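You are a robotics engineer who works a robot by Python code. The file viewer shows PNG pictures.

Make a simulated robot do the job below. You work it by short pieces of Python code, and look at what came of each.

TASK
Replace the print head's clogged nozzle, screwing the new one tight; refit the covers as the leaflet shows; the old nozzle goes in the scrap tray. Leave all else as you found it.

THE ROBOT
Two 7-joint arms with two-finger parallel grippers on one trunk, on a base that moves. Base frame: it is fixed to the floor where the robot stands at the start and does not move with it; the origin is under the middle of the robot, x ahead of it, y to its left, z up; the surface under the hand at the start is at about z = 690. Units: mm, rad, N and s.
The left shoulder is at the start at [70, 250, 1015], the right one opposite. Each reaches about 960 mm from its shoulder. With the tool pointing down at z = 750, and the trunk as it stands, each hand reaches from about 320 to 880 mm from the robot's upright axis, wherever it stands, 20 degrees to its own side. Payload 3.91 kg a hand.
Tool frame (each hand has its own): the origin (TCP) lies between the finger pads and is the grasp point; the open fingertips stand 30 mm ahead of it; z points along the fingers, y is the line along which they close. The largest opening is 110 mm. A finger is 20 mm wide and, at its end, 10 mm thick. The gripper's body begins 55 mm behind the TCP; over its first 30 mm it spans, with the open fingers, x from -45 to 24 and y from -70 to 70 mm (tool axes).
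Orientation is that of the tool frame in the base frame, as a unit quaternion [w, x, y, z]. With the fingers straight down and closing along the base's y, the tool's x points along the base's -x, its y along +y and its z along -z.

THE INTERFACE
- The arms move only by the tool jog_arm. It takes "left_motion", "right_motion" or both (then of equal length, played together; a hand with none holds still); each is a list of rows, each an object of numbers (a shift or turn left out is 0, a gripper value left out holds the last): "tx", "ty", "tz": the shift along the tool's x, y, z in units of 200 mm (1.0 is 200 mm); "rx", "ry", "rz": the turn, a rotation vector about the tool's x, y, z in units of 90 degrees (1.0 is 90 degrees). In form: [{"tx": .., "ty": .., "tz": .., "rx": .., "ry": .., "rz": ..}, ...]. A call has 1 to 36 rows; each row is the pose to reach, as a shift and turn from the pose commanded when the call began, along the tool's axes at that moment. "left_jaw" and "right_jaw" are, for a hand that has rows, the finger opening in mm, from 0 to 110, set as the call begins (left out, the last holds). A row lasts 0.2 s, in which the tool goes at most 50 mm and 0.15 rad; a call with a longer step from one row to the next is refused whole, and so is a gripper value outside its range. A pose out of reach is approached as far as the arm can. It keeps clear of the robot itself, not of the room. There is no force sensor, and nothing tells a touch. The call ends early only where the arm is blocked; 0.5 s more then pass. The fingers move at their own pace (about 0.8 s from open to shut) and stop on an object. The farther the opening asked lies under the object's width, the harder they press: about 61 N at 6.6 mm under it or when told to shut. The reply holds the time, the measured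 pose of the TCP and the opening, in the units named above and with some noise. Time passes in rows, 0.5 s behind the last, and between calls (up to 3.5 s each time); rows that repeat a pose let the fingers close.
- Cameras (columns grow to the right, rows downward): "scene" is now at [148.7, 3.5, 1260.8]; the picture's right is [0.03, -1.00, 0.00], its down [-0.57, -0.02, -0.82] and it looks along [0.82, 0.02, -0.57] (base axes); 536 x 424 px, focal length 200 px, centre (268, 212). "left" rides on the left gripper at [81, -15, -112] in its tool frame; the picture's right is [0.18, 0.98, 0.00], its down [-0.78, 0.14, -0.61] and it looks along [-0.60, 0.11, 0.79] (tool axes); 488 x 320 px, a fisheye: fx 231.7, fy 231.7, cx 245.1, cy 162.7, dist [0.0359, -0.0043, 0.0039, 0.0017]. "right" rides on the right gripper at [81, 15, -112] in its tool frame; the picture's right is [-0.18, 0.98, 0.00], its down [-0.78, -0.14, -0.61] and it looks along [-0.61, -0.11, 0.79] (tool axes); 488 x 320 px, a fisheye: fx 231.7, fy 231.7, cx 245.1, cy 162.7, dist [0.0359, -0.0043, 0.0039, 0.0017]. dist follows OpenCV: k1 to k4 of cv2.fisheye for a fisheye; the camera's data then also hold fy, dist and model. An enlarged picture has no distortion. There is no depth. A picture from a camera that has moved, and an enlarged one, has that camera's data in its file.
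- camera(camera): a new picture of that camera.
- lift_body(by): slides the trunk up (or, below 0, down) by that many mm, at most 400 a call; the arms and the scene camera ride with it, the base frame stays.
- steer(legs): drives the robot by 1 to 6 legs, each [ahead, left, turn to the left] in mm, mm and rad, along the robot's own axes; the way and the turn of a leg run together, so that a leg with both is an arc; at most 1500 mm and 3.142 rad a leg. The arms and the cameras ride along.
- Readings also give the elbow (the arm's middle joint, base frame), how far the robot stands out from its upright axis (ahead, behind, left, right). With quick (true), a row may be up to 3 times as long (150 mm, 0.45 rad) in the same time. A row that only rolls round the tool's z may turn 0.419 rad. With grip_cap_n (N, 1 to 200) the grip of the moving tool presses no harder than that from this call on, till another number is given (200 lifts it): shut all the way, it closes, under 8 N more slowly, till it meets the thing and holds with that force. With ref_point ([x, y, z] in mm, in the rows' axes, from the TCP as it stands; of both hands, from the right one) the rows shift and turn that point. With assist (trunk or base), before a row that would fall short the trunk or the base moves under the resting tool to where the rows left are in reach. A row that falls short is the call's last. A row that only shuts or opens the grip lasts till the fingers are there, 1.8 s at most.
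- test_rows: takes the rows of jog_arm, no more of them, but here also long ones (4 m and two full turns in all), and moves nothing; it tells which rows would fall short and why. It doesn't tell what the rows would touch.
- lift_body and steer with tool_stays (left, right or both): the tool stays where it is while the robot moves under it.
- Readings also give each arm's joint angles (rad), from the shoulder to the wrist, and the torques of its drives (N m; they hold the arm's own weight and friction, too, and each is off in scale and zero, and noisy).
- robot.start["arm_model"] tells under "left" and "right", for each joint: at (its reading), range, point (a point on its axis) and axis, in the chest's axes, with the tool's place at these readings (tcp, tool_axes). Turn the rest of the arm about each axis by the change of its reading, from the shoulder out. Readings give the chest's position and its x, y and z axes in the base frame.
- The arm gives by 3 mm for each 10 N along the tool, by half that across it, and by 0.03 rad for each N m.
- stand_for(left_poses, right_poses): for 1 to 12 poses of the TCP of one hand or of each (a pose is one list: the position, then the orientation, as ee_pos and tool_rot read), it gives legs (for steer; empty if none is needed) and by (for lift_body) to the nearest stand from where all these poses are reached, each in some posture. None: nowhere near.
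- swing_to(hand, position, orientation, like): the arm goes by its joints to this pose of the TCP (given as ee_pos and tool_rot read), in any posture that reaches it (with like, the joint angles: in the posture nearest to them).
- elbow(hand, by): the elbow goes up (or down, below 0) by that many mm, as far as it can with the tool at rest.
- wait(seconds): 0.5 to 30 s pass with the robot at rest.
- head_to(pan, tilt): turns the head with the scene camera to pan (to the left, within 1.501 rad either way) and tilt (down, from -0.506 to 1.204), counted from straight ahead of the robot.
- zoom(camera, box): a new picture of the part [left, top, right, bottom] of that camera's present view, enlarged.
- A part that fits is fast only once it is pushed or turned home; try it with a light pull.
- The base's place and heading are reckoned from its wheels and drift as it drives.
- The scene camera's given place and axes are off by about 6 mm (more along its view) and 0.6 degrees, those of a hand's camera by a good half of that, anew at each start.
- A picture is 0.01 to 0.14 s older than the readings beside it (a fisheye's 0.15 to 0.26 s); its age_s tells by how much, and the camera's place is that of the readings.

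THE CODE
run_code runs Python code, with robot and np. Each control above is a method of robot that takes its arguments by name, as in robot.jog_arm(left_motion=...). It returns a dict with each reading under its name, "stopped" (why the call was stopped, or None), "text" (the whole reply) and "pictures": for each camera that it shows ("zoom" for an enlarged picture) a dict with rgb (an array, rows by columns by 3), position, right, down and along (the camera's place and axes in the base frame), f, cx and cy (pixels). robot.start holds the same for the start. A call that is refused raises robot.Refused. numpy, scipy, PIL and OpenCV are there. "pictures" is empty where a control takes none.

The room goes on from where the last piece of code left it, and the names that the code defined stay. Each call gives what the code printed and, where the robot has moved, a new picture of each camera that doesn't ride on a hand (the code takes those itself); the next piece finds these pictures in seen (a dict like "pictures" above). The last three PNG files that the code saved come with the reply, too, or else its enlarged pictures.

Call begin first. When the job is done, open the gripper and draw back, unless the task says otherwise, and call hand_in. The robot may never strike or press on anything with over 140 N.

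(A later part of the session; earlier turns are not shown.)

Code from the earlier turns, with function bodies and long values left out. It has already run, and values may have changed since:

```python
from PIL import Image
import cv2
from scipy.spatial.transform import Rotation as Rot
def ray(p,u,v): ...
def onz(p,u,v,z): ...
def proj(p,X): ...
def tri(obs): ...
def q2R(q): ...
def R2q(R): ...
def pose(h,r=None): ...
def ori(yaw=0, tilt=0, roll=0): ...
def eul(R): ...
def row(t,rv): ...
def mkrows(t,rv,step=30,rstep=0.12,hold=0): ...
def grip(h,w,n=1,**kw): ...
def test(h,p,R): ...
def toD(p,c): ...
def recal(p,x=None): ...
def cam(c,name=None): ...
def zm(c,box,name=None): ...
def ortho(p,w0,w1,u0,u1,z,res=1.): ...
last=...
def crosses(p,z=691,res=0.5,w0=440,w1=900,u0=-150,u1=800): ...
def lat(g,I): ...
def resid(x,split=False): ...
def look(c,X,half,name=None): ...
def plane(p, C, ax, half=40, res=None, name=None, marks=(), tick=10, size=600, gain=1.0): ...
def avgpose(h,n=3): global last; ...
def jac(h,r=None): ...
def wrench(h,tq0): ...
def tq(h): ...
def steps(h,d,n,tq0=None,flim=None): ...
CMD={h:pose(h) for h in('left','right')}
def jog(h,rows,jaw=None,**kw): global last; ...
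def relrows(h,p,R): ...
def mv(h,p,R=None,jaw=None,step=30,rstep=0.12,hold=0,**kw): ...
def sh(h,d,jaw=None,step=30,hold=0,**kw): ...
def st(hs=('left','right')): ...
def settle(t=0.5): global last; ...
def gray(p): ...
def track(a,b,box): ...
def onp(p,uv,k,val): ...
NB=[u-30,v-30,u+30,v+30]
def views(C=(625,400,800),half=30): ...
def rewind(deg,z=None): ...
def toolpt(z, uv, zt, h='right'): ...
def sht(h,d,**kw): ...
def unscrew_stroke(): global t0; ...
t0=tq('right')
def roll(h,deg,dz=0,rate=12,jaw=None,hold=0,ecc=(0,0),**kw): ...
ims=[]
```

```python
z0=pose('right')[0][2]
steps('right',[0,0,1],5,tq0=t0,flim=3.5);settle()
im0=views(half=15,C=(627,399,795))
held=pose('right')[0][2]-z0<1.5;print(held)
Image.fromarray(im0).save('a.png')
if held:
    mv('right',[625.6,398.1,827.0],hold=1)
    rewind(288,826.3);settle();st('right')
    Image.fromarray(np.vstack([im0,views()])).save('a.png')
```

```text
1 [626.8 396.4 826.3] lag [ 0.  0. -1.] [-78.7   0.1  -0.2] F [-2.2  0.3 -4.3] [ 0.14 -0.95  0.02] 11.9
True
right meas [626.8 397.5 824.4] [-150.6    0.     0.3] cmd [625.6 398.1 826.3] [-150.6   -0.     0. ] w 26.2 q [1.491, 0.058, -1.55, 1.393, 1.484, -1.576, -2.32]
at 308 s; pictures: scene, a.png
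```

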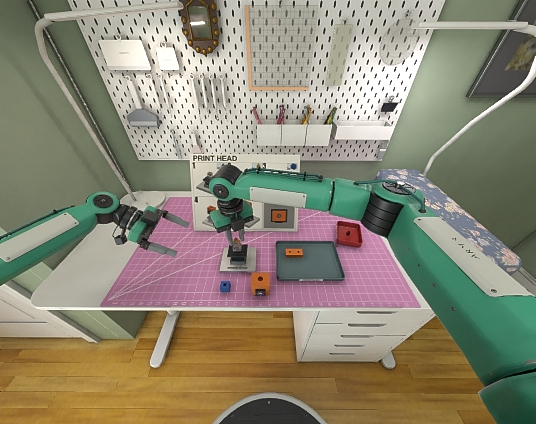

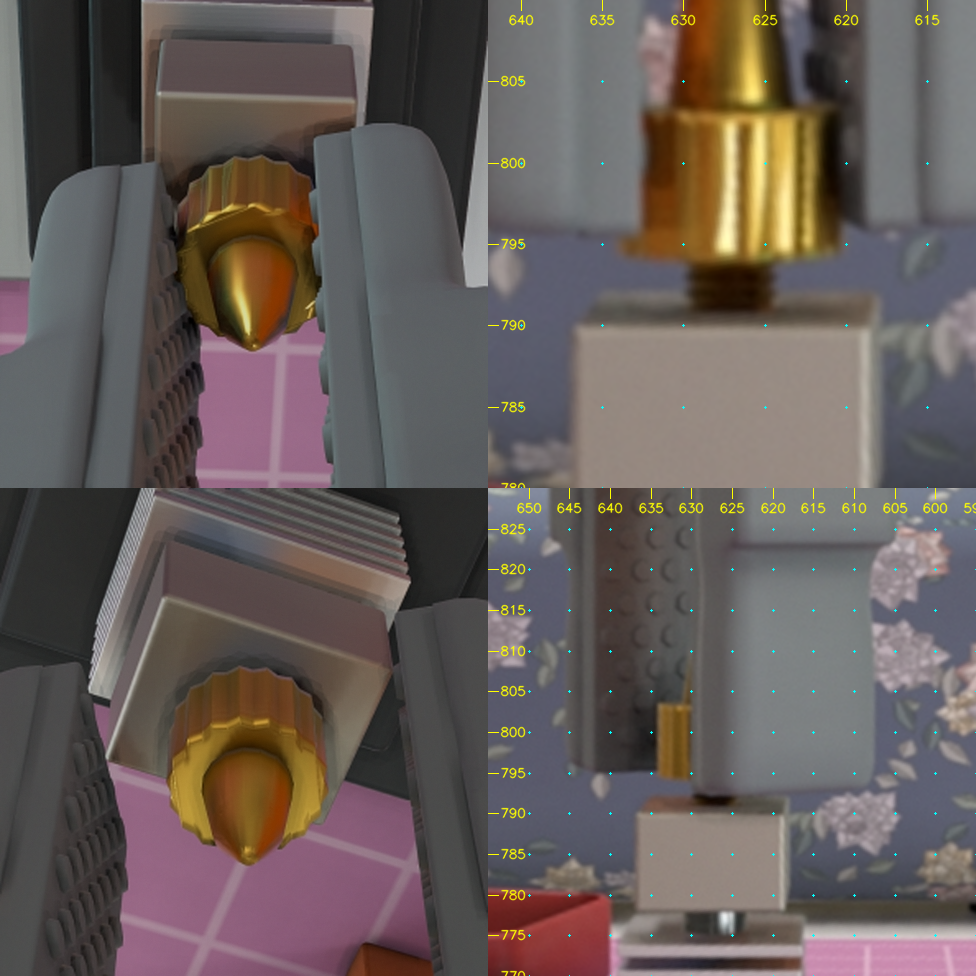

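```python
def screw_stroke(n=6,deg=48,lim=0.12):
    global TURN
    for i in range(n):
        roll('right',-deg,dz=-deg/360,rate=8);TURN+=deg
        F=wrench('right',t0)
        print(TURN,pose('right')[0].round(1),CMD['right'][0][2].round(1),eul(pose('right')[1]).round(1),F.round(2),'tq7',round(tq('right')[6]-t0[6],2),last['right_width'])
        if abs(tq('right')[6]-t0[6])>lim+0.1 or last['stopped']: print('torque!');break
TURN=258
sht('right',[0,-0.5,0],hold=1)
t0=tq('right')
grip('right',0,n=6,grip_cap_n=60);st('right');print(wrench('right',t0))
ims=[views()]
steps('right',[0,0,1],3,tq0=t0,flim=6)
mv('right',[*CMD['right'][0][:2],825.8])
screw_stroke()
settle();ims.append(views(half=15,C=(627,399,795)))
Image.fromarray(np.vstack(ims)).save('a.png');st('right')
```

```text
right meas [627.1 398.3 824.1] [-150.7    0.1    0.3] cmd [625.4 398.5 826.3] [-150.6   -0.     0. ] w 12.0 q [1.491, 0.056, -1.55, 1.389, 1.484, -1.578, -2.32]
[-1.356 -1.455  0.717  0.46  -0.219  0.014]
1 [627.1 398.3 824.1] lag [ 0.  0. -1.] [-150.7    0.1    0.3] F [-3.  -3.5  3.3] [ 0.45 -0.45 -0.02] 12.0
2 [627.1 398.3 824.1] lag [ 0.  0. -2.] [-150.7    0.1    0.3] F [-4.4 -5.2  5.6] [ 0.71 -0.61  0.01] 12.0
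3 [627.1 398.3 824.1] lag [ 0.  0. -3.] [-150.7    0.1    0.3] F [-3.5 -4.9  7.2] [ 0.61 -0.56 -0.  ] 12.0
306 [627.2 398.  823.9] 825.7 [161.3   0.    0.3] [ 0.57 -0.42  0.62 -0.06  0.18  0.1 ] tq7 -0.1 12.0
354 [626.2 398.3 822.9] 825.5 [113.2  -0.2   0.2] [-1.28 -1.03 -0.94  0.9  -0.59 -0.03] tq7 0.03 12.0
402 [625.8 398.3 822.8] 825.4 [65.1 -0.4 -0.1] [-2.    0.21  1.77  0.53 -0.56  0.09] tq7 -0.09 12.0
450 [625.9 398.5 822.7] 825.3 [17.4 -0.3 -0.1] [-2.41 -2.04  2.    0.82 -1.04 -0.01] tq7 0.01 12.0
498 [625.8 398.7 822.5] 825.1 [-30.7  -0.1  -0.2] [-6.85 -4.36 -0.16  0.84 -1.25  0.03] tq7 -0.03 12.0
546 [626.1 398.6 822.4] 825.0 [-78.8  -0.1  -0.1] [-5.42 -3.27  0.82  0.27 -1.    0.05] tq7 -0.05 11.9
right meas [626.1 398.6 822.4] [-78.7  -0.1  -0.1] cmd [625.4 398.5 825. ] [-78.6  -0.    0. ] w 12.0 q [1.326, 0.038, -1.337, 1.391, 1.286, -1.738, 2.676]
at 322 s; pictures: scene, a.png
```

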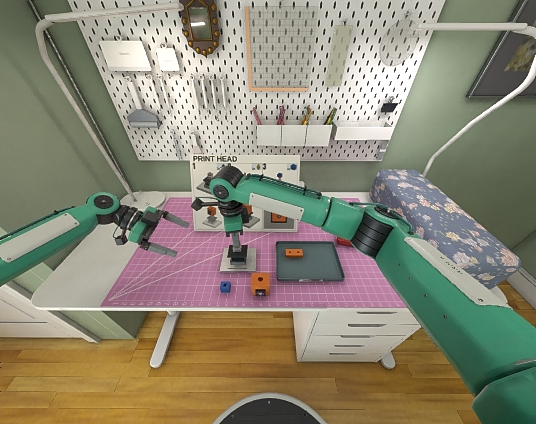

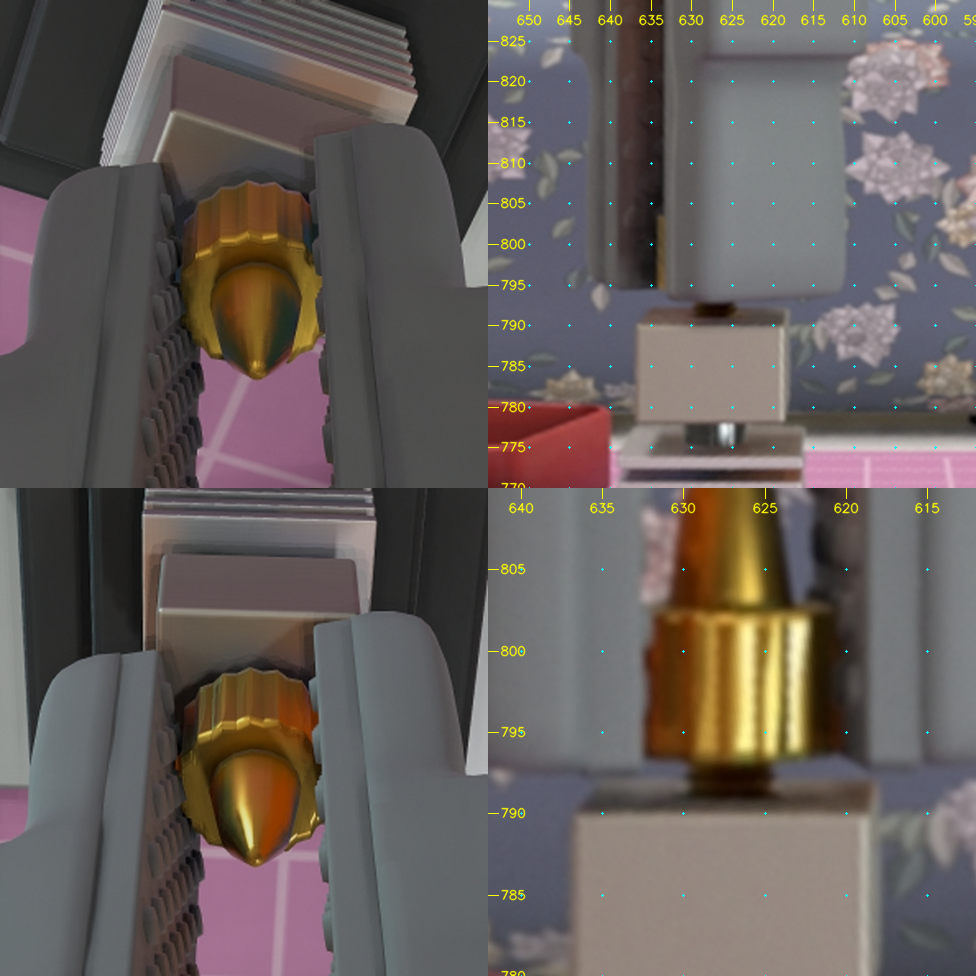

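```python
rewind(288,825.8);settle();st('right')
Image.fromarray(views()).save('a.png')
```

```text
right meas [626.6 397.8 824.8] [-150.8    0.4    0.2] cmd [625.4 398.5 825.8] [-150.6   -0.     0. ] w 26.2 q [1.489, 0.052, -1.553, 1.382, 1.487, -1.574, -2.321]
at 328 s; pictures: scene, a.png
```

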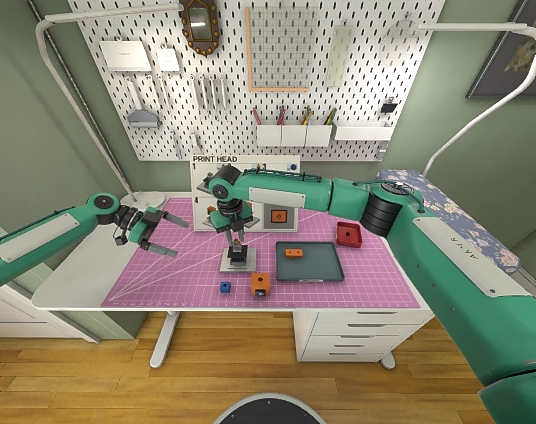

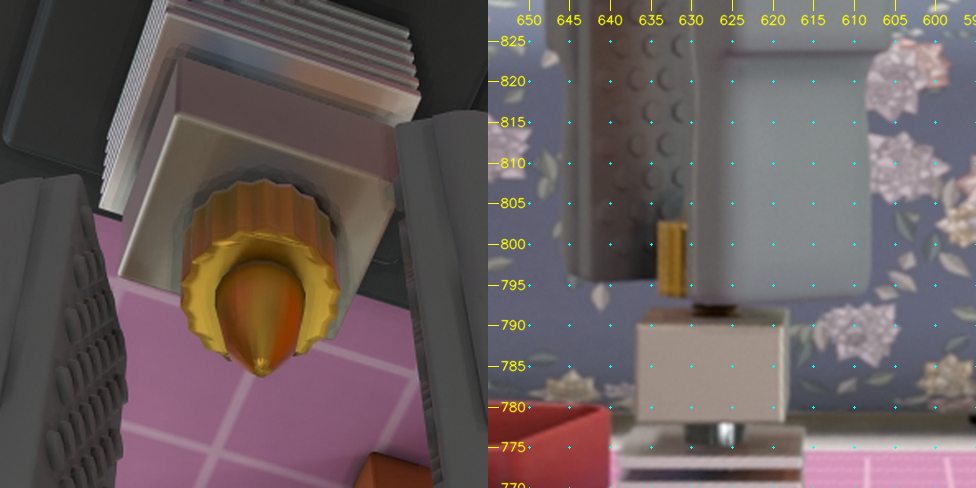

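```python
sht('right',[-0.5,0.4,0.3],hold=1)
t0=tq('right')
grip('right',0,n=6,grip_cap_n=60);st('right');print(wrench('right',t0))
ims=[views()]
screw_stroke()
settle();ims.append(views(half=15,C=(627,399,795)))
rewind(288,825.0);settle();st('right')
ims.append(views())
Image.fromarray(np.vstack(ims)).save('a.png')
```

```text
right meas [625.7 398.1 823.7] [-150.7    0.2   -0. ] cmd [625.1 397.9 825.5] [-150.6   -0.     0. ] w 11.1 q [1.487, 0.059, -1.55, 1.393, 1.487, -1.569, -2.32]
[ 1.591 -1.323 -0.302 -0.14   0.046 -0.01 ]
594 [626.  398.2 823.7] 825.4 [161.5   0.1   0.1] [ 2.22 -0.94 -0.22  0.21 -0.16 -0.04] tq7 0.04 12.4
642 [626.3 397.9 824.5] 825.2 [113.3   0.2  -0. ] [-0.09 -2.33  1.61 -0.89  0.32  0.01] tq7 -0.01 12.4
690 [626.6 397.9 824.3] 825.1 [65.1  0.1  0.1] [-1.42 -2.42 -0.66 -0.61  0.07 -0.07] tq7 0.07 12.4
738 [626.8 397.6 824.2] 825.0 [17.6 -0.1  0.1] [-3.8  -4.07 -1.57 -0.21 -0.52 -0.05] tq7 0.05 12.4
786 [626.6 398.1 824.1] 824.8 [-30.8  -0.2   0.1] [-3.81 -1.64  0.42  0.16 -0.76  0.03] tq7 -0.03 12.4
834 [626.4 398.  823.9] 824.7 [-78.6  -0.    0. ] [-5.81 -2.41 -0.41  0.25 -1.07  0.04] tq7 -0.04 12.4
right meas [626.8 398.5 823.6] [-150.5    0.3   -0. ] cmd [625.1 397.9 825. ] [-150.6   -0.     0. ] w 26.0 q [1.482, 0.058, -1.55, 1.388, 1.48, -1.571, -2.327]
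at 345 s; pictures: scene, a.png
```

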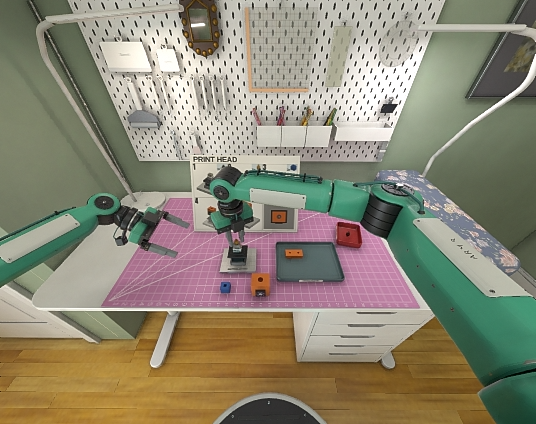

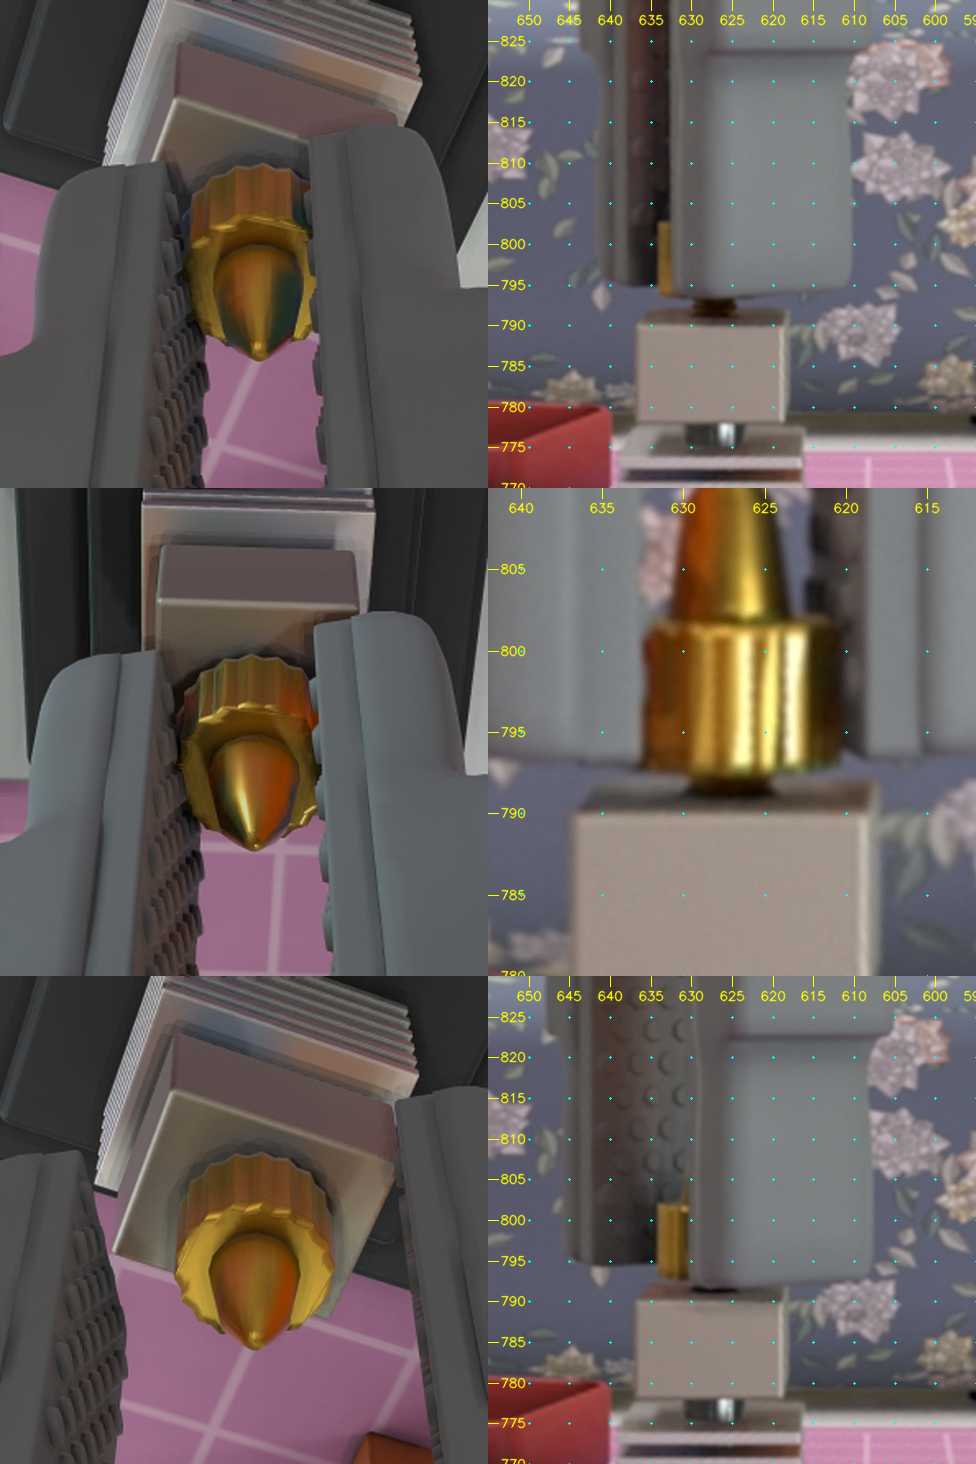

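```python
sh('right',[0,0,0.5],hold=1)
t0=tq('right')
grip('right',0,n=6,grip_cap_n=60);st('right');print(wrench('right',t0))
ims=[views()]
screw_stroke()
settle();ims.append(views(half=15,C=(627,399,795)))
rewind(288,825.3);settle();st()
ims.append(views())
Image.fromarray(np.vstack(ims)).save('a.png')
L3=look('left',[627,400,735],60)
plane(L3,[627,430,735],'u',70,name='b.png');
```

```text
right meas [625.4 397.7 824.6] [-150.5    0.3   -0. ] cmd [625.1 397.9 825.5] [-150.6   -0.     0. ] w 11.2 q [1.484, 0.058, -1.55, 1.388, 1.482, -1.573, -2.328]
[ 0.769  0.861 -0.431 -0.245  0.138  0.019]
882 [625.4 397.6 824.5] 825.4 [161.3   0.2   0.2] [ 0.86  1.68 -0.7  -0.52  0.17 -0.02] tq7 0.02 12.0
930 [625.3 397.4 824.4] 825.2 [113.5   0.2   0.2] [-1.64 -0.12 -0.23 -0.23 -0.18  0.09] tq7 -0.09 12.0
978 [625.1 397.4 824.2] 825.1 [65.7 -0.2  0.1] [-1.81  0.85 -0.17 -0.61 -0.25 -0.01] tq7 0.01 12.0
1026 [625.  397.5 824.1] 825.0 [17.2 -0.1 -0. ] [-0.74  2.13  0.46 -0.65  0.04  0.06] tq7 -0.06 12.0
1074 [627.4 398.  824.2] 824.8 [-30.5  -0.2  -0.1] [-3.13  0.5  -0.05 -0.39 -0.61  0.04] tq7 -0.04 12.0
1122 [627.5 398.  824. ] 824.7 [-78.7  -0.1  -0.2] [-5.15 -0.89  0.27 -0.13 -0.94  0.07] tq7 -0.07 12.0
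left meas [625.3 589.  827.3] [-89.8  55.6  -0.3] cmd [625.  590.  829.6] [-90.   55.4   0. ] w 110.1 q [0.998, 1.11, -1.094, 1.641, 2.244, -1.168, -1.311]
right meas [627.7 397.4 825.1] [-150.6    0.1    0.3] cmd [625.1 397.9 825.3] [-150.6   -0.     0. ] w 26.1 q [1.492, 0.058, -1.555, 1.391, 1.489, -1.569, -2.32]
at 363 s; pictures: scene, a.png, b.png
```

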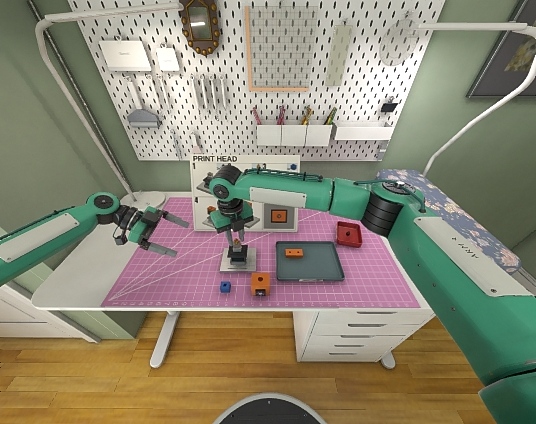

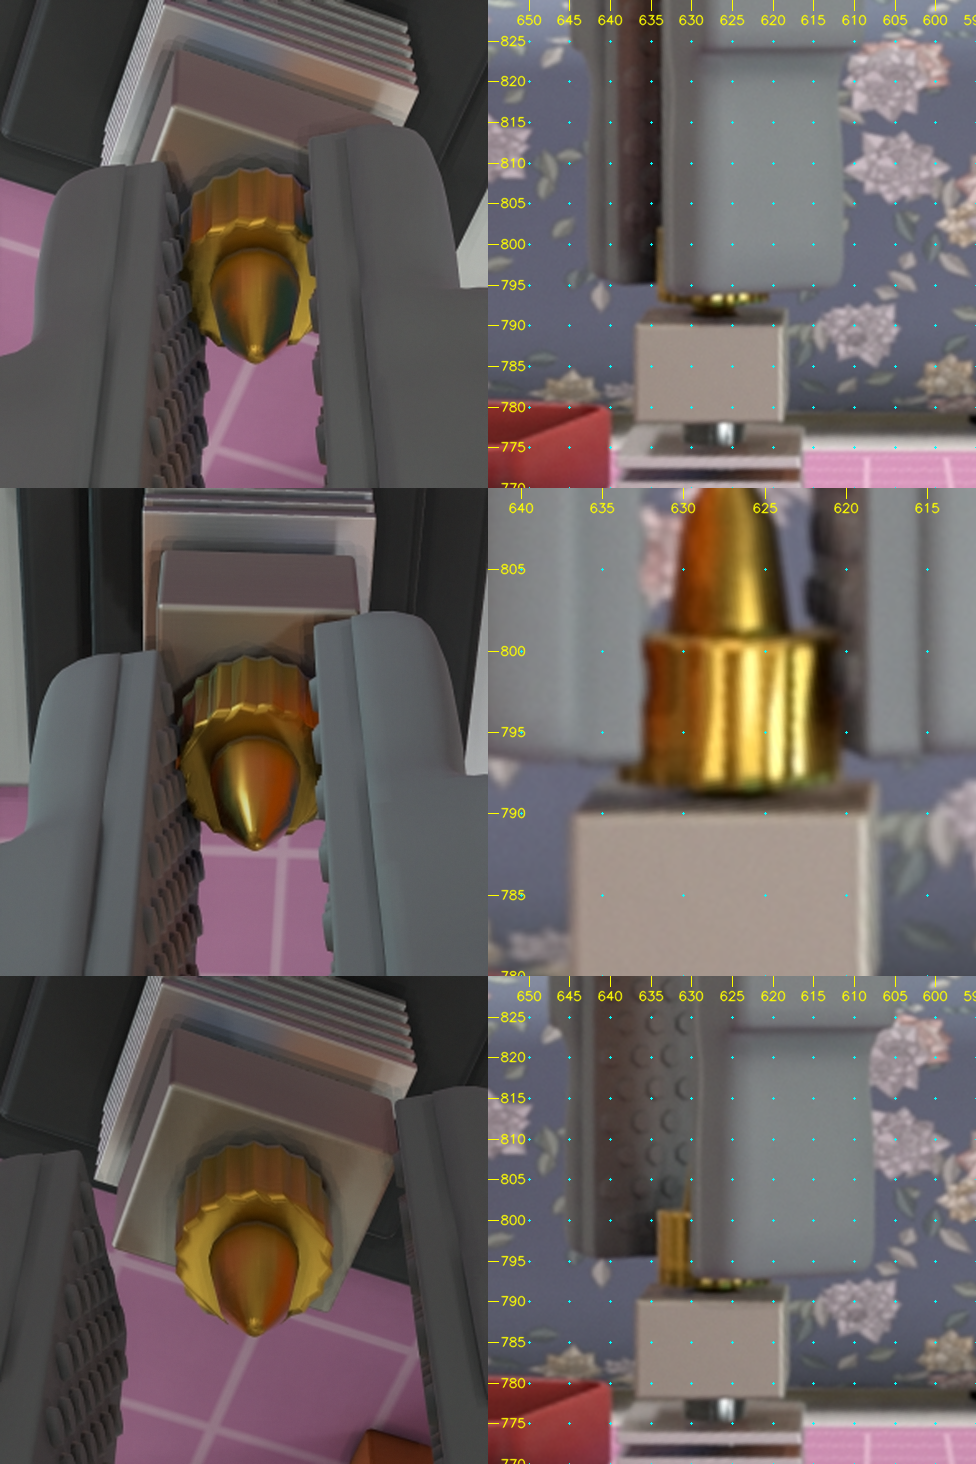

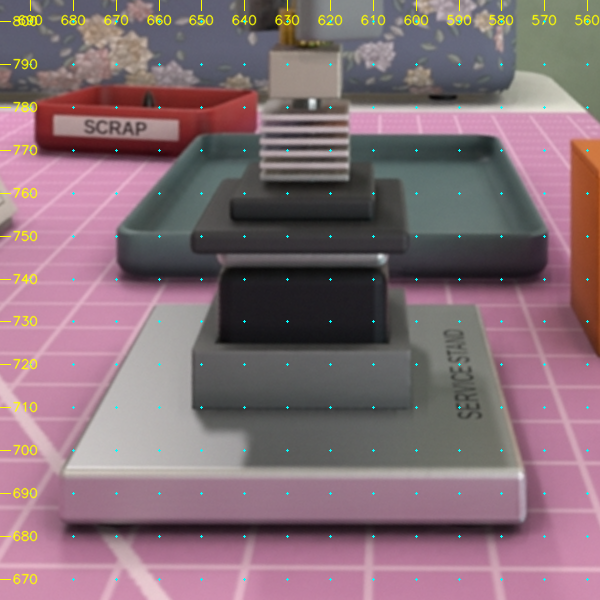

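```python
pl=cam('left');print(pl['position'],pose('left')[0])
z=look('scene',pl['position']+[0,-30,0],45)
im=z['rgb'].copy()
for X in (pl['position'],pose('left')[0],pl['position']-[0,0,20],pl['position']-[0,0,40]):
    u,v=proj(z,X)[0];cv2.drawMarker(im,(int(u),int(v)),(255,0,0),cv2.MARKER_CROSS,10,1)
Image.fromarray(im).save('a.png')
p=cam('right','b.png')
print(test('left',[627,436,737.5],ori(-90.6,55)))
```

```text
[610.652 726.748 822.763] [625.345 589.019 827.3  ]
every row is in reach
at 363 s; pictures: scene, a.png, b.png
```

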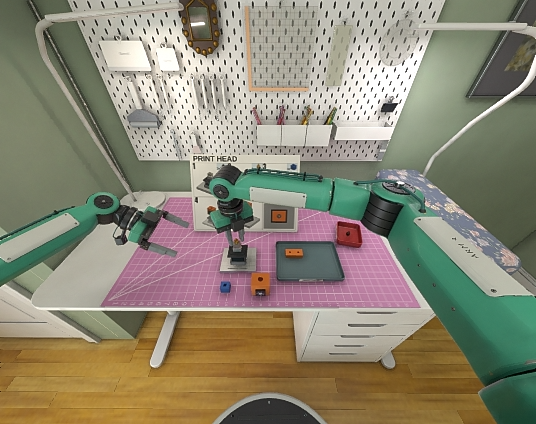

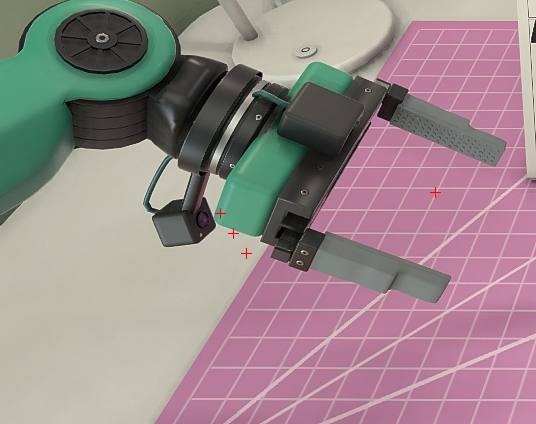

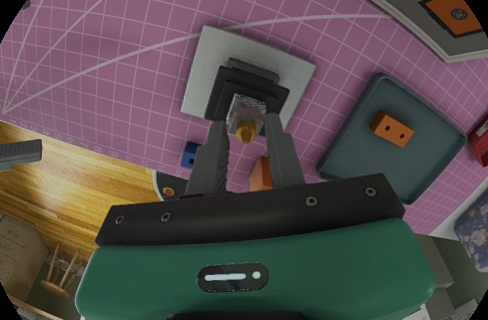

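```python
mv('left',[627,520,775],ori(-90.6,55),jaw=76,step=20)
mv('left',[627,470,748],step=10,hold=1);settle();st()
cam('left','a.png')
look('scene',[627,440,760],40,'b.png')
look('right',[627,430,725],70,'c.png');
```

```text
left meas [628.  468.5 747. ] [-89.9  54.9  -0.8] cmd [627. 470. 748.] [-90.6  55.    0. ] w 75.7 q [0.939, 0.899, -1.19, 1.656, 2.063, -0.96, -1.213]
right meas [627.7 397.5 825.1] [-150.6    0.1    0.3] cmd [625.1 397.9 825.3] [-150.6   -0.     0. ] w 26.1 q [1.492, 0.058, -1.557, 1.389, 1.489, -1.567, -2.32]
at 366 s; pictures: scene, a.png, b.png, c.png
```

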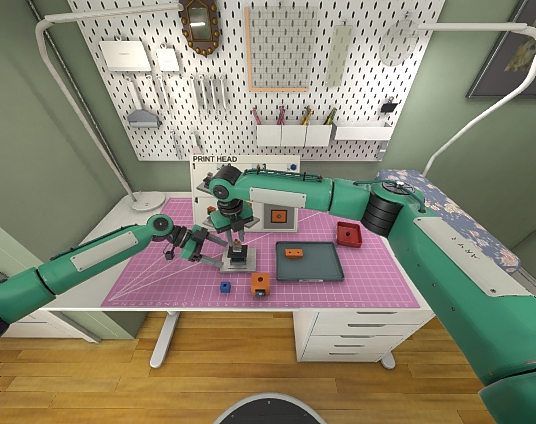

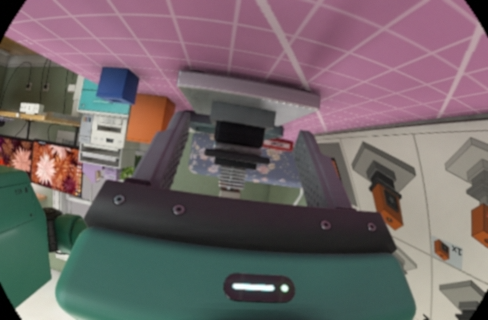

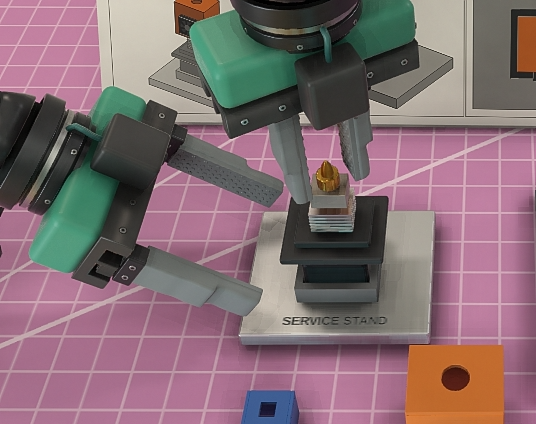

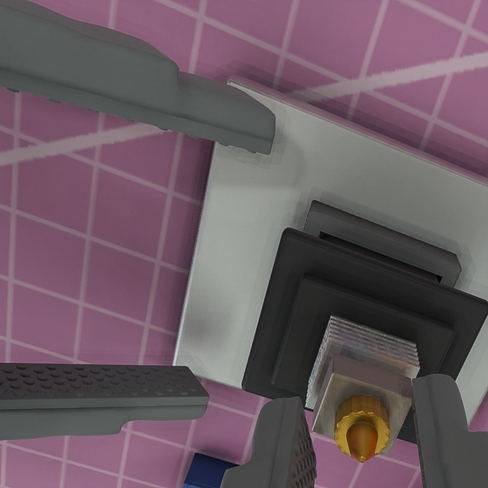

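```python
mv('left',[626.5,434,739],ori(-91,55),step=6,hold=1);settle();st('left')
pp,RR=pose('left');LZ=look('left',pp+RR@[0,0,25],70)
plane(LZ,[627,420,730],'u',55,name='a.png')
look('scene',[627,440,760],30,'b.png')
RZ=look('right',[627,420,725],60);plane(RZ,[627,410,724],'z',60,name='c.png');
```

```text
left meas [627.8 433.6 737.6] [-90.3  54.7  -0.9] cmd [626.5 434.  739. ] [-91.  55.  -0.] w 75.7 q [0.942, 0.836, -1.211, 1.658, 2.002, -0.925, -1.155]
at 369 s; pictures: scene, a.png, b.png, c.png
```

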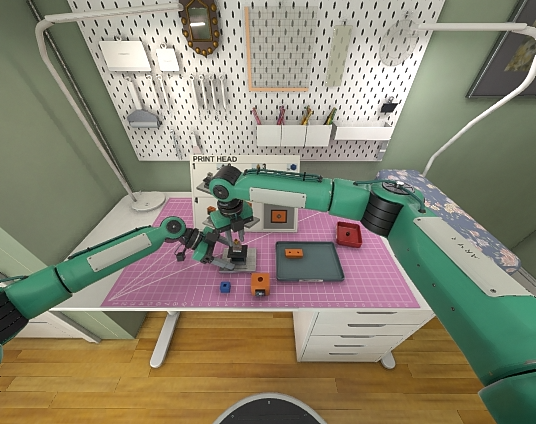

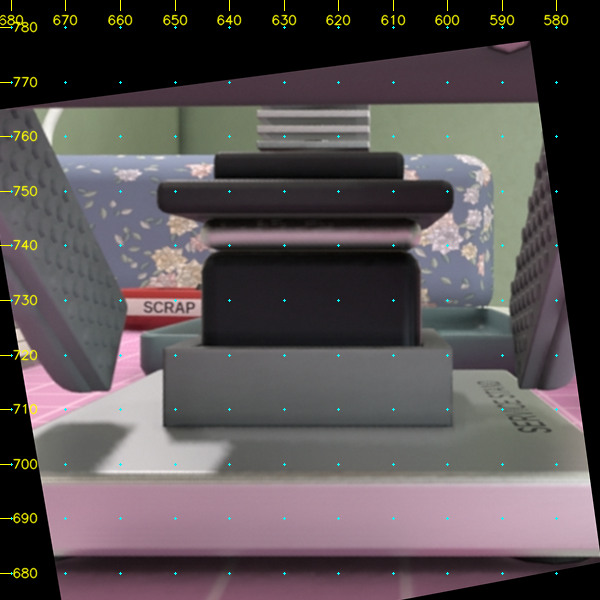

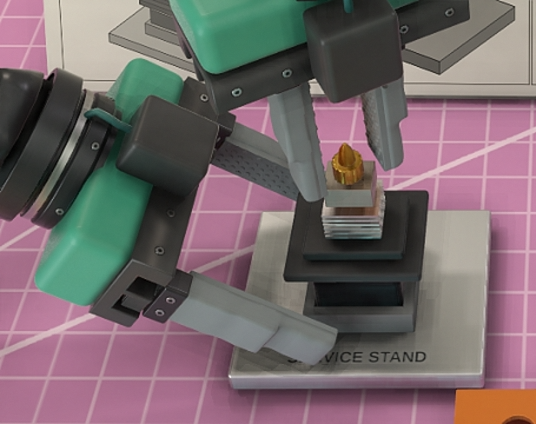

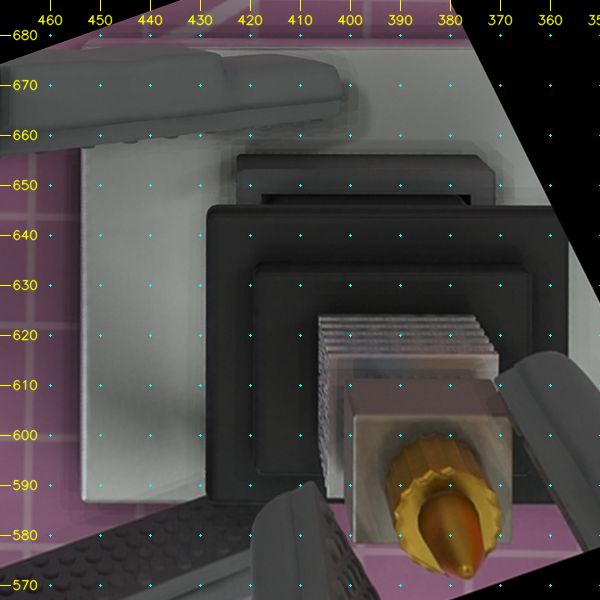

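```python
sh('left',[0.4,0,0])
tl=tq('left')
grip('left',0,n=7,grip_cap_n=40);settle();st();print(wrench('left',tl))
pp,RR=pose('left');LZ=look('left',pp+RR@[0,0,25],70)
plane(LZ,[627,420,730],'u',55,name='a.png')
zm('right',NB,'b.png');look('scene',[627,420,770],30,'c.png');
```

```text
left meas [627.2 433.2 737.1] [-90.8  54.7  -0.2] cmd [626.9 434.  739. ] [-91.  55.  -0.] w 52.4 q [0.953, 0.843, -1.229, 1.663, 2.012, -0.909, -1.164]
right meas [627.7 397.5 825. ] [-150.6    0.1    0.3] cmd [625.1 397.9 825.3] [-150.6   -0.     0. ] w 26.1 q [1.492, 0.058, -1.555, 1.389, 1.489, -1.569, -2.32]
[ 0.952 -1.152  0.264  0.224  0.283 -0.177]
at 373 s; pictures: scene, a.png, b.png, c.png
```

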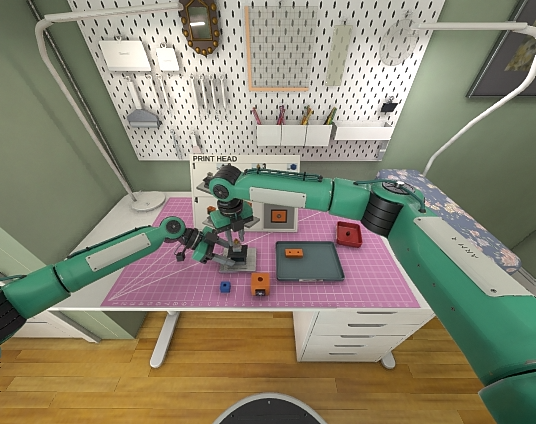

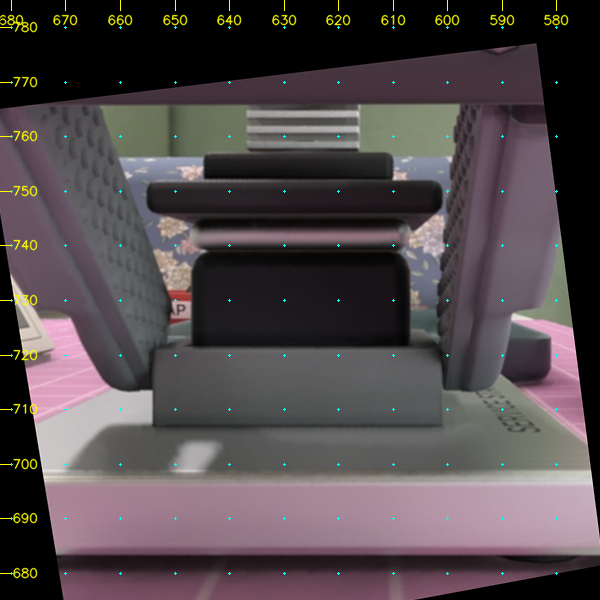

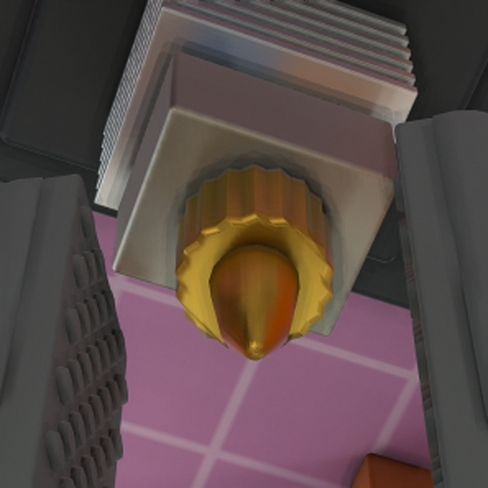

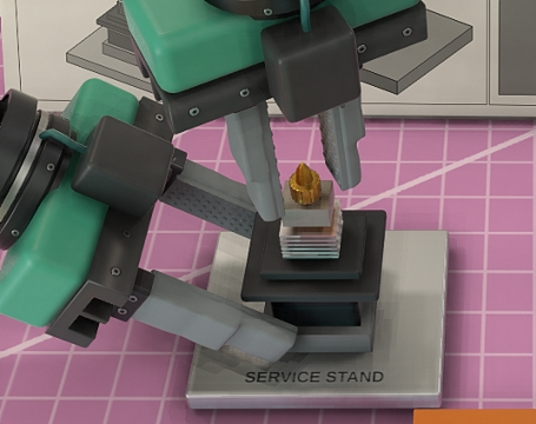

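```python
n=20
print(robot.test_rows(right_motion=[row(np.zeros(3),np.array([0,0,np.radians(210)*i/n])) for i in range(1,n+1)])['text'])
t0=tq('right')
grip('right',0,n=6,grip_cap_n=60);st('right');print(wrench('right',t0))
ims=[zm('right',NB)['rgb']]
T5=TURN
screw_stroke(n=5,deg=40)
settle();ims.append(zm('right',NB)['rgb'])
look('scene',[627,420,800],40,'b.png')
rewind(TURN-T5,824.8);settle();st()
ims.append(zm('right',NB)['rgb'])
Image.fromarray(np.hstack(ims)).save('a.png')
```

```text
every row is in reach
right meas [627.7 397.5 825. ] [-150.6    0.3    0.3] cmd [625.1 397.9 825.3] [-150.6   -0.     0. ] w 12.2 q [1.492, 0.056, -1.555, 1.389, 1.491, -1.569, -2.32]
[-0.403 -0.994  0.506  0.026 -0.167  0.03 ]
1162 [627.7 397.5 824.9] 825.2 [169.2   0.    0.3] [-1.26 -1.64  0.88  0.24 -0.36  0.03] tq7 -0.03 12.2
1202 [627.6 397.4 824.8] 825.1 [129.5   0.    0.2] [-0.77 -0.6   1.15 -0.11 -0.24 -0.02] tq7 0.02 12.2
1242 [627.6 397.3 824.7] 825.0 [89.5 -0.1  0.3] [ 0.25  0.86  0.47 -0.35  0.08 -0.  ] tq7 0.0 12.2
1282 [627.6 397.4 824.6] 824.9 [49.4 -0.2  0.1] [-0.88  0.83  0.85 -0.65 -0.11  0.01] tq7 -0.01 12.2
1322 [628.  397.1 823.3] 824.7 [ 9.3 -0.1 -0.1] [-3.66 -1.04  1.18 -0.01 -0.77  0.01] tq7 -0.01 12.2
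left meas [627.1 433.2 737.1] [-90.6  54.8  -0.1] cmd [626.9 434.  739. ] [-91.  55.  -0.] w 52.4 q [0.953, 0.843, -1.229, 1.663, 2.012, -0.908, -1.162]
right meas [625.9 397.9 824.2] [-150.6    0.1    0.2] cmd [625.1 397.9 824.8] [-150.6   -0.     0. ] w 26.2 q [1.492, 0.058, -1.559, 1.395, 1.487, -1.567, -2.32]
at 387 s; pictures: scene, b.png, a.png
```

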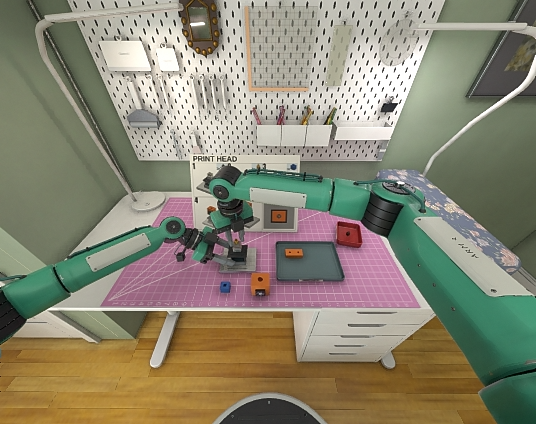

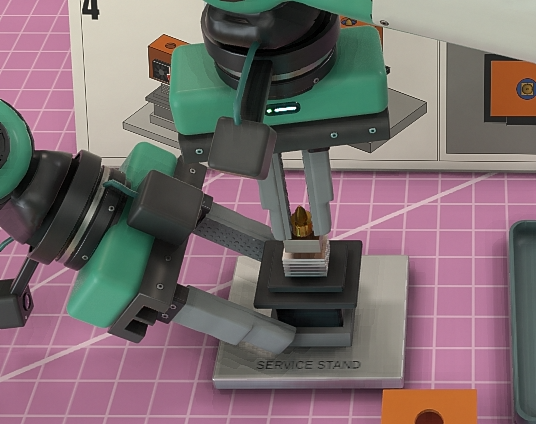

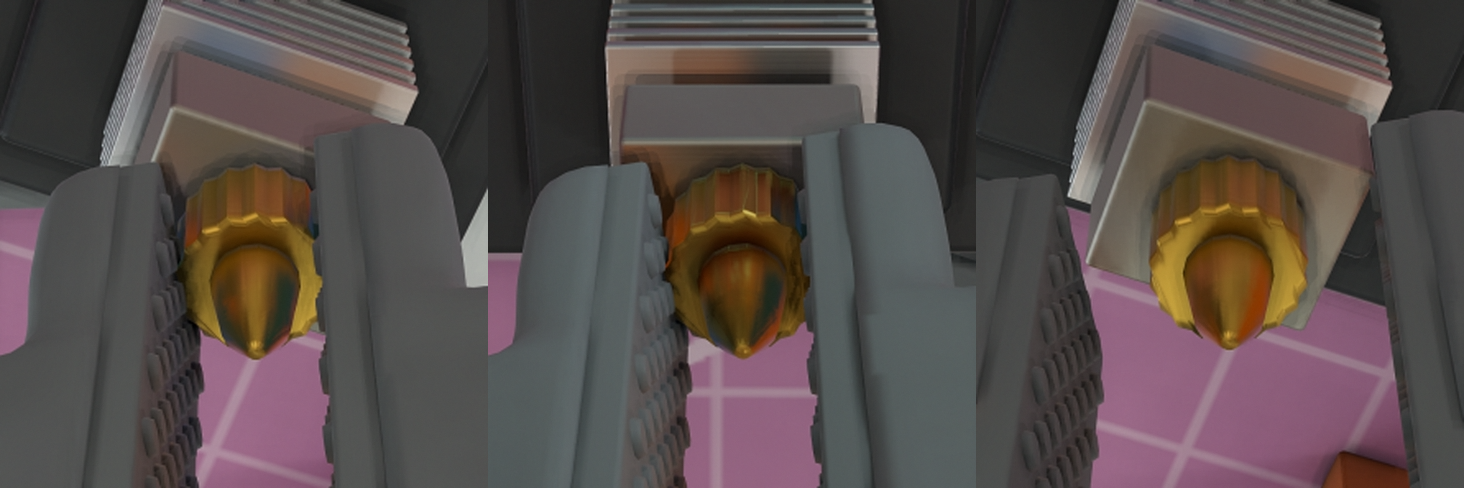

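```python
sht('right',[0.8,0,0.4],hold=1);settle()
def tqavg(h,n=3):
    T=[tq(h)]
    for i in range(n-1): settle();T.append(tq(h))
    return np.mean(T,0)
t0=tqavg('right',4)
grip('right',0,n=6,grip_cap_n=200);st('right');print(wrench('right',t0))
ims=[zm('right',NB)['rgb']]
def tighten(deg,n,lim):
    global TURN
    for i in range(n):
        roll('right',-deg,dz=-deg/360,rate=4,hold=1);TURN+=deg
        t7=tqavg('right',2)[6]-t0[6]
        print(TURN,pose('right')[0].round(1),'yaw lag',round((eul(pose('right')[1])[0]-eul(CMD['right'][1])[0]+180)%360-180,2),'tq7',round(t7,2),'left yaw',eul(pose('left')[1]).round(1),last['right_width'])
        if abs(t7)>lim or last['stopped']: return True
tighten(20,3,0.12) or tighten(6,14,0.2)
ims.append(zm('right',NB)['rgb'])
Image.fromarray(np.hstack(ims)).save('a.png')
```

```text
right meas [626.7 397.4 824.8] [-150.6    0.3    0.3] cmd [625.8 398.3 824.4] [-150.6   -0.     0. ] w 12.1 q [1.492, 0.056, -1.557, 1.388, 1.489, -1.569, -2.323]
[ 1.999  1.409  0.126 -0.462  0.33   0.01 ]
1342 [626.9 397.2 824.8] yaw lag 0.15 tq7 0.01 left yaw [-90.7  54.9  -0. ] 12.1
1362 [626.9 397.1 824.7] yaw lag 0.19 tq7 0.03 left yaw [-90.7  54.9  -0. ] 12.1
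1382 [626.8 397.1 824.7] yaw lag 0.07 tq7 0.03 left yaw [-90.6  54.8  -0.1] 12.1
1388 [626.8 397.3 824.6] yaw lag 0.03 tq7 -0.0 left yaw [-90.9  54.6  -0. ] 12.1
1394 [626.7 397.3 824.6] yaw lag 0.07 tq7 0.01 left yaw [-91.   54.7   0.1] 12.1
1400 [626.6 397.4 824.6] yaw lag -0.03 tq7 0.0 left yaw [-91.1  54.8   0.1] 12.1
1406 [626.6 397.3 824.6] yaw lag 0.06 tq7 0.0 left yaw [-90.9  54.6  -0. ] 12.1
1412 [626.6 397.2 824.6] yaw lag 0.11 tq7 -0.02 left yaw [-91.1  54.8   0.1] 12.1
1418 [626.5 397.2 824.6] yaw lag -0.06 tq7 0.0 left yaw [-91.   54.7  -0. ] 12.1
1424 [626.6 397.2 824.5] yaw lag 0.11 tq7 0.08 left yaw [-90.9  54.6  -0. ] 12.1
1430 [626.4 397.2 824.5] yaw lag -0.05 tq7 0.07 left yaw [-90.9  54.6  -0. ] 12.1
1436 [626.4 397.2 824.5] yaw lag 0.24 tq7 0.08 left yaw [-90.9  54.6  -0. ] 12.1
1442 [626.4 397.2 824.4] yaw lag 0.16 tq7 0.1 left yaw [-90.9  54.6  -0. ] 12.1
1448 [626.1 398.3 823.4] yaw lag 0.29 tq7 0.14 left yaw [-90.9  54.6  -0. ] 12.1
1454 [625.8 398.3 823.3] yaw lag 0.39 tq7 0.2 left yaw [-91.   54.7  -0. ] 11.1
1460 [625.7 398.5 823.4] yaw lag 0.18 tq7 0.13 left yaw [-91.   54.8   0.1] 11.5
1466 [625.8 398.5 823.4] yaw lag 0.07 tq7 0.06 left yaw [-90.7  54.7   0. ] 11.3
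at 414 s; pictures: scene, a.png
```

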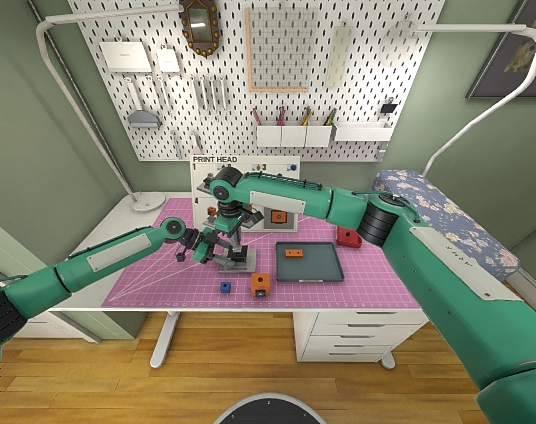

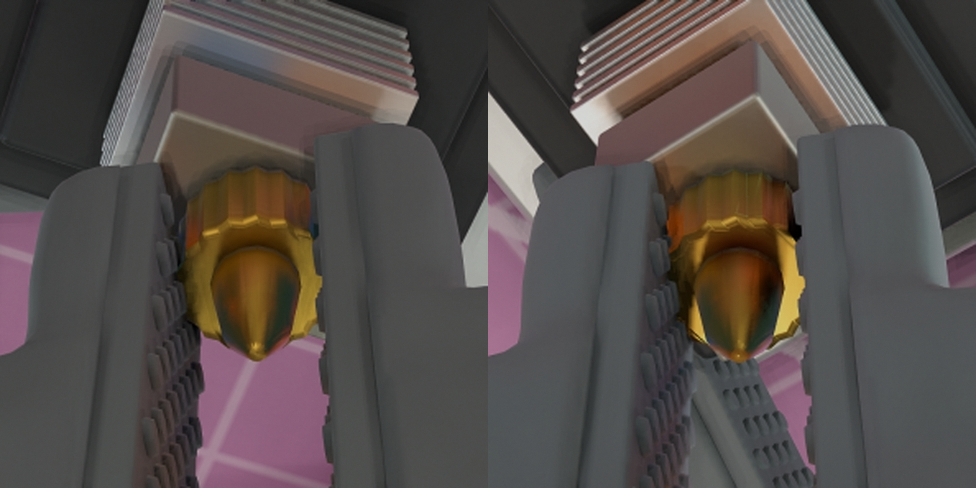

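```python
def topview(z=None,zc=801.0,size=360,half=13):
    z=z or zm('right',NB)
    return plane(z,[626.5,399,zc],'z',half,size=size,tick=50,gain=1.2)
grip('right',26,n=4);settle()
Z0=zm('right',NB)
sh('right',[0,0,-0.6],hold=1);settle()
t0=tqavg('right',4)
grip('right',0,n=7,grip_cap_n=200);st('right');print(wrench('right',t0))
ZS=[zm('right',NB)]
for i in range(7):
    tighten(2.5,1,0.5);ZS.append(zm('right',NB))
im=[z['rgb'][130:390,130:390] for z in ZS]
Image.fromarray(np.vstack([np.hstack(im[:4]),np.hstack(im[4:8])])).resize((1560,780),Image.LANCZOS).save('a.png')
```

```text
right meas [625.7 397.9 822. ] [65.5 -0.3  0.2] cmd [625.8 398.3 823.4] [65.4 -0.   0. ] w 12.1 q [1.412, 0.052, -1.461, 1.386, 1.398, -1.642, 0.176]
[ 2.116 -0.812 -0.582  0.013  0.011  0.018]
1468.5 [625.6 397.9 822. ] yaw lag -0.04 tq7 -0.07 left yaw [-90.8  54.7   0.1] 11.5
1471.0 [625.5 399.  821.5] yaw lag -0.23 tq7 -0.02 left yaw [-90.8  54.7   0.1] 11.4
1473.5 [625.8 398.7 821.5] yaw lag 0.1 tq7 0.03 left yaw [-90.8  54.7   0.1] 12.2
1476.0 [626.  398.9 821.5] yaw lag 0.43 tq7 0.06 left yaw [-90.8  54.7   0.1] 12.2
1478.5 [625.9 398.9 821.5] yaw lag 0.42 tq7 0.16 left yaw [-90.8  54.7   0.1] 12.2
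1481.0 [625.9 398.8 821.5] yaw lag 0.42 tq7 0.14 left yaw [-90.8  54.7   0.1] 12.2
1483.5 [626.3 398.6 821.5] yaw lag 0.08 tq7 0.16 left yaw [-90.8  54.8  -0. ] 10.9
at 427 s; pictures: scene, a.png
```

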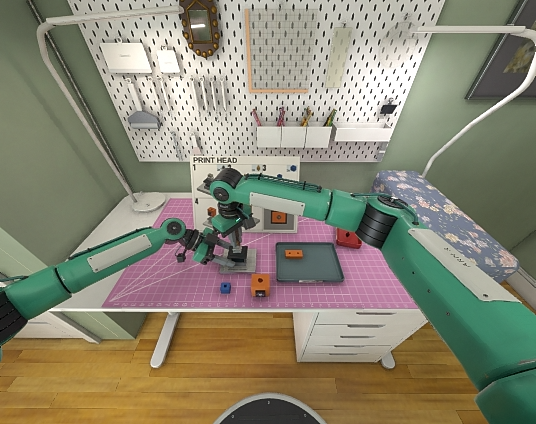

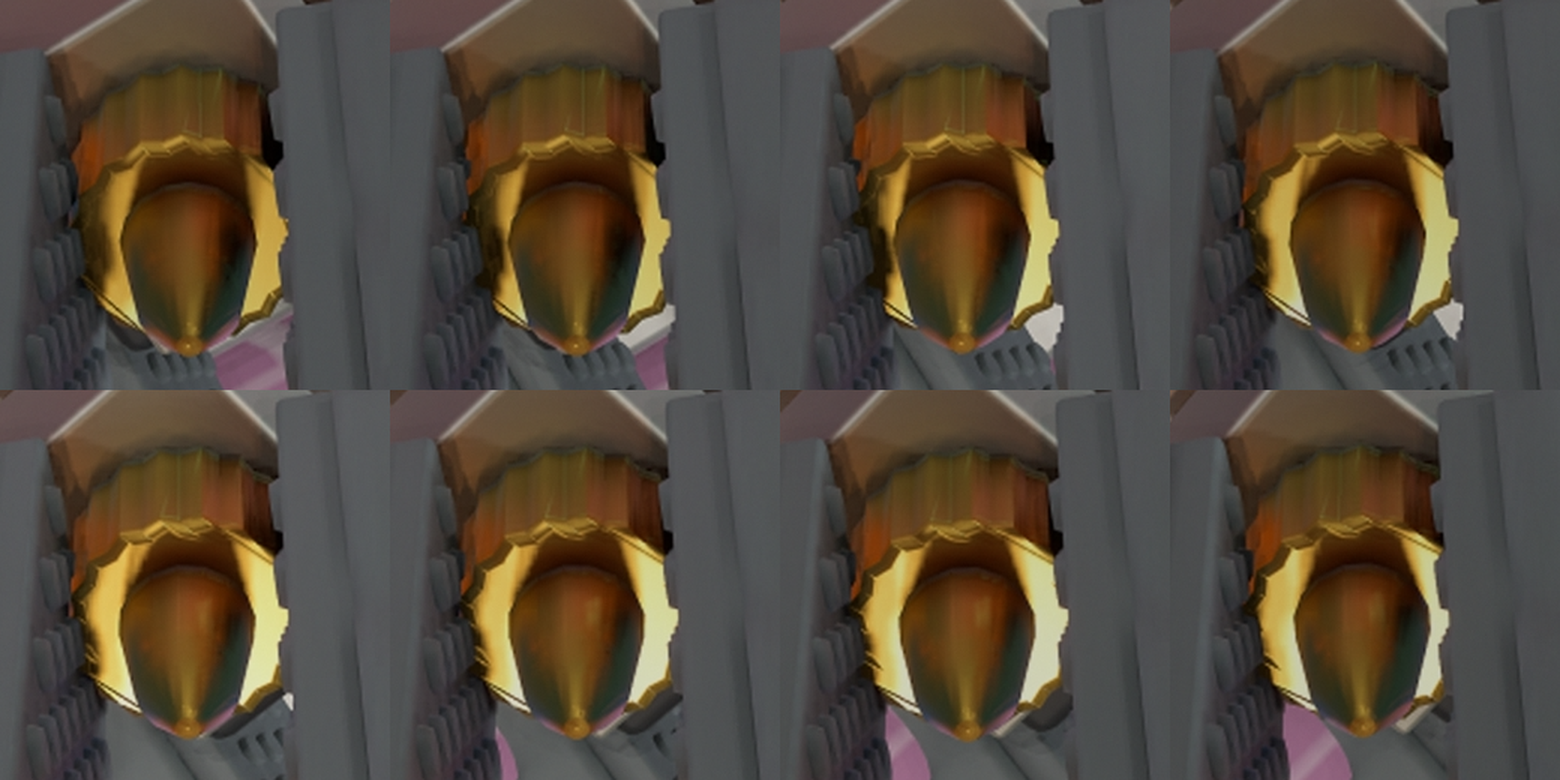

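```python
Image.fromarray(np.hstack([Z0['rgb'],ZS[0]['rgb'],ZS[-1]['rgb']])).save('a.png')
def unwrap(z,tip=(255,362)):
    # collar side, unrolled in world azimuth; axis placed via the tip pixel
    c=onz(z,*tip,811.5)
    az=np.radians(np.arange(-130-60,-130+80,0.15));zz=np.arange(803,790,-0.1)
    X=np.stack([c[0]+6.6*np.cos(az)[None]+0*zz[:,None],c[1]+6.6*np.sin(az)[None]+0*zz[:,None],zz[:,None]+0*az[None]],-1)
    uv=proj(z,X.reshape(-1,3)).astype(np.float32).reshape(len(zz),len(az),2)
    return cv2.remap(z['rgb'],uv[...,0],uv[...,1],cv2.INTER_CUBIC)
tips=[(256,366),(255,364),(254,363),(255,362),(255,359),(256,360),(257,361),(258,360)]
Image.fromarray(np.vstack([unwrap(z,t) for z,t in zip(ZS,tips)])).save('b.png')
look('scene',[627,405,780],20,'c.png');
```

```text
at 427 s; pictures: a.png, b.png, c.png
```

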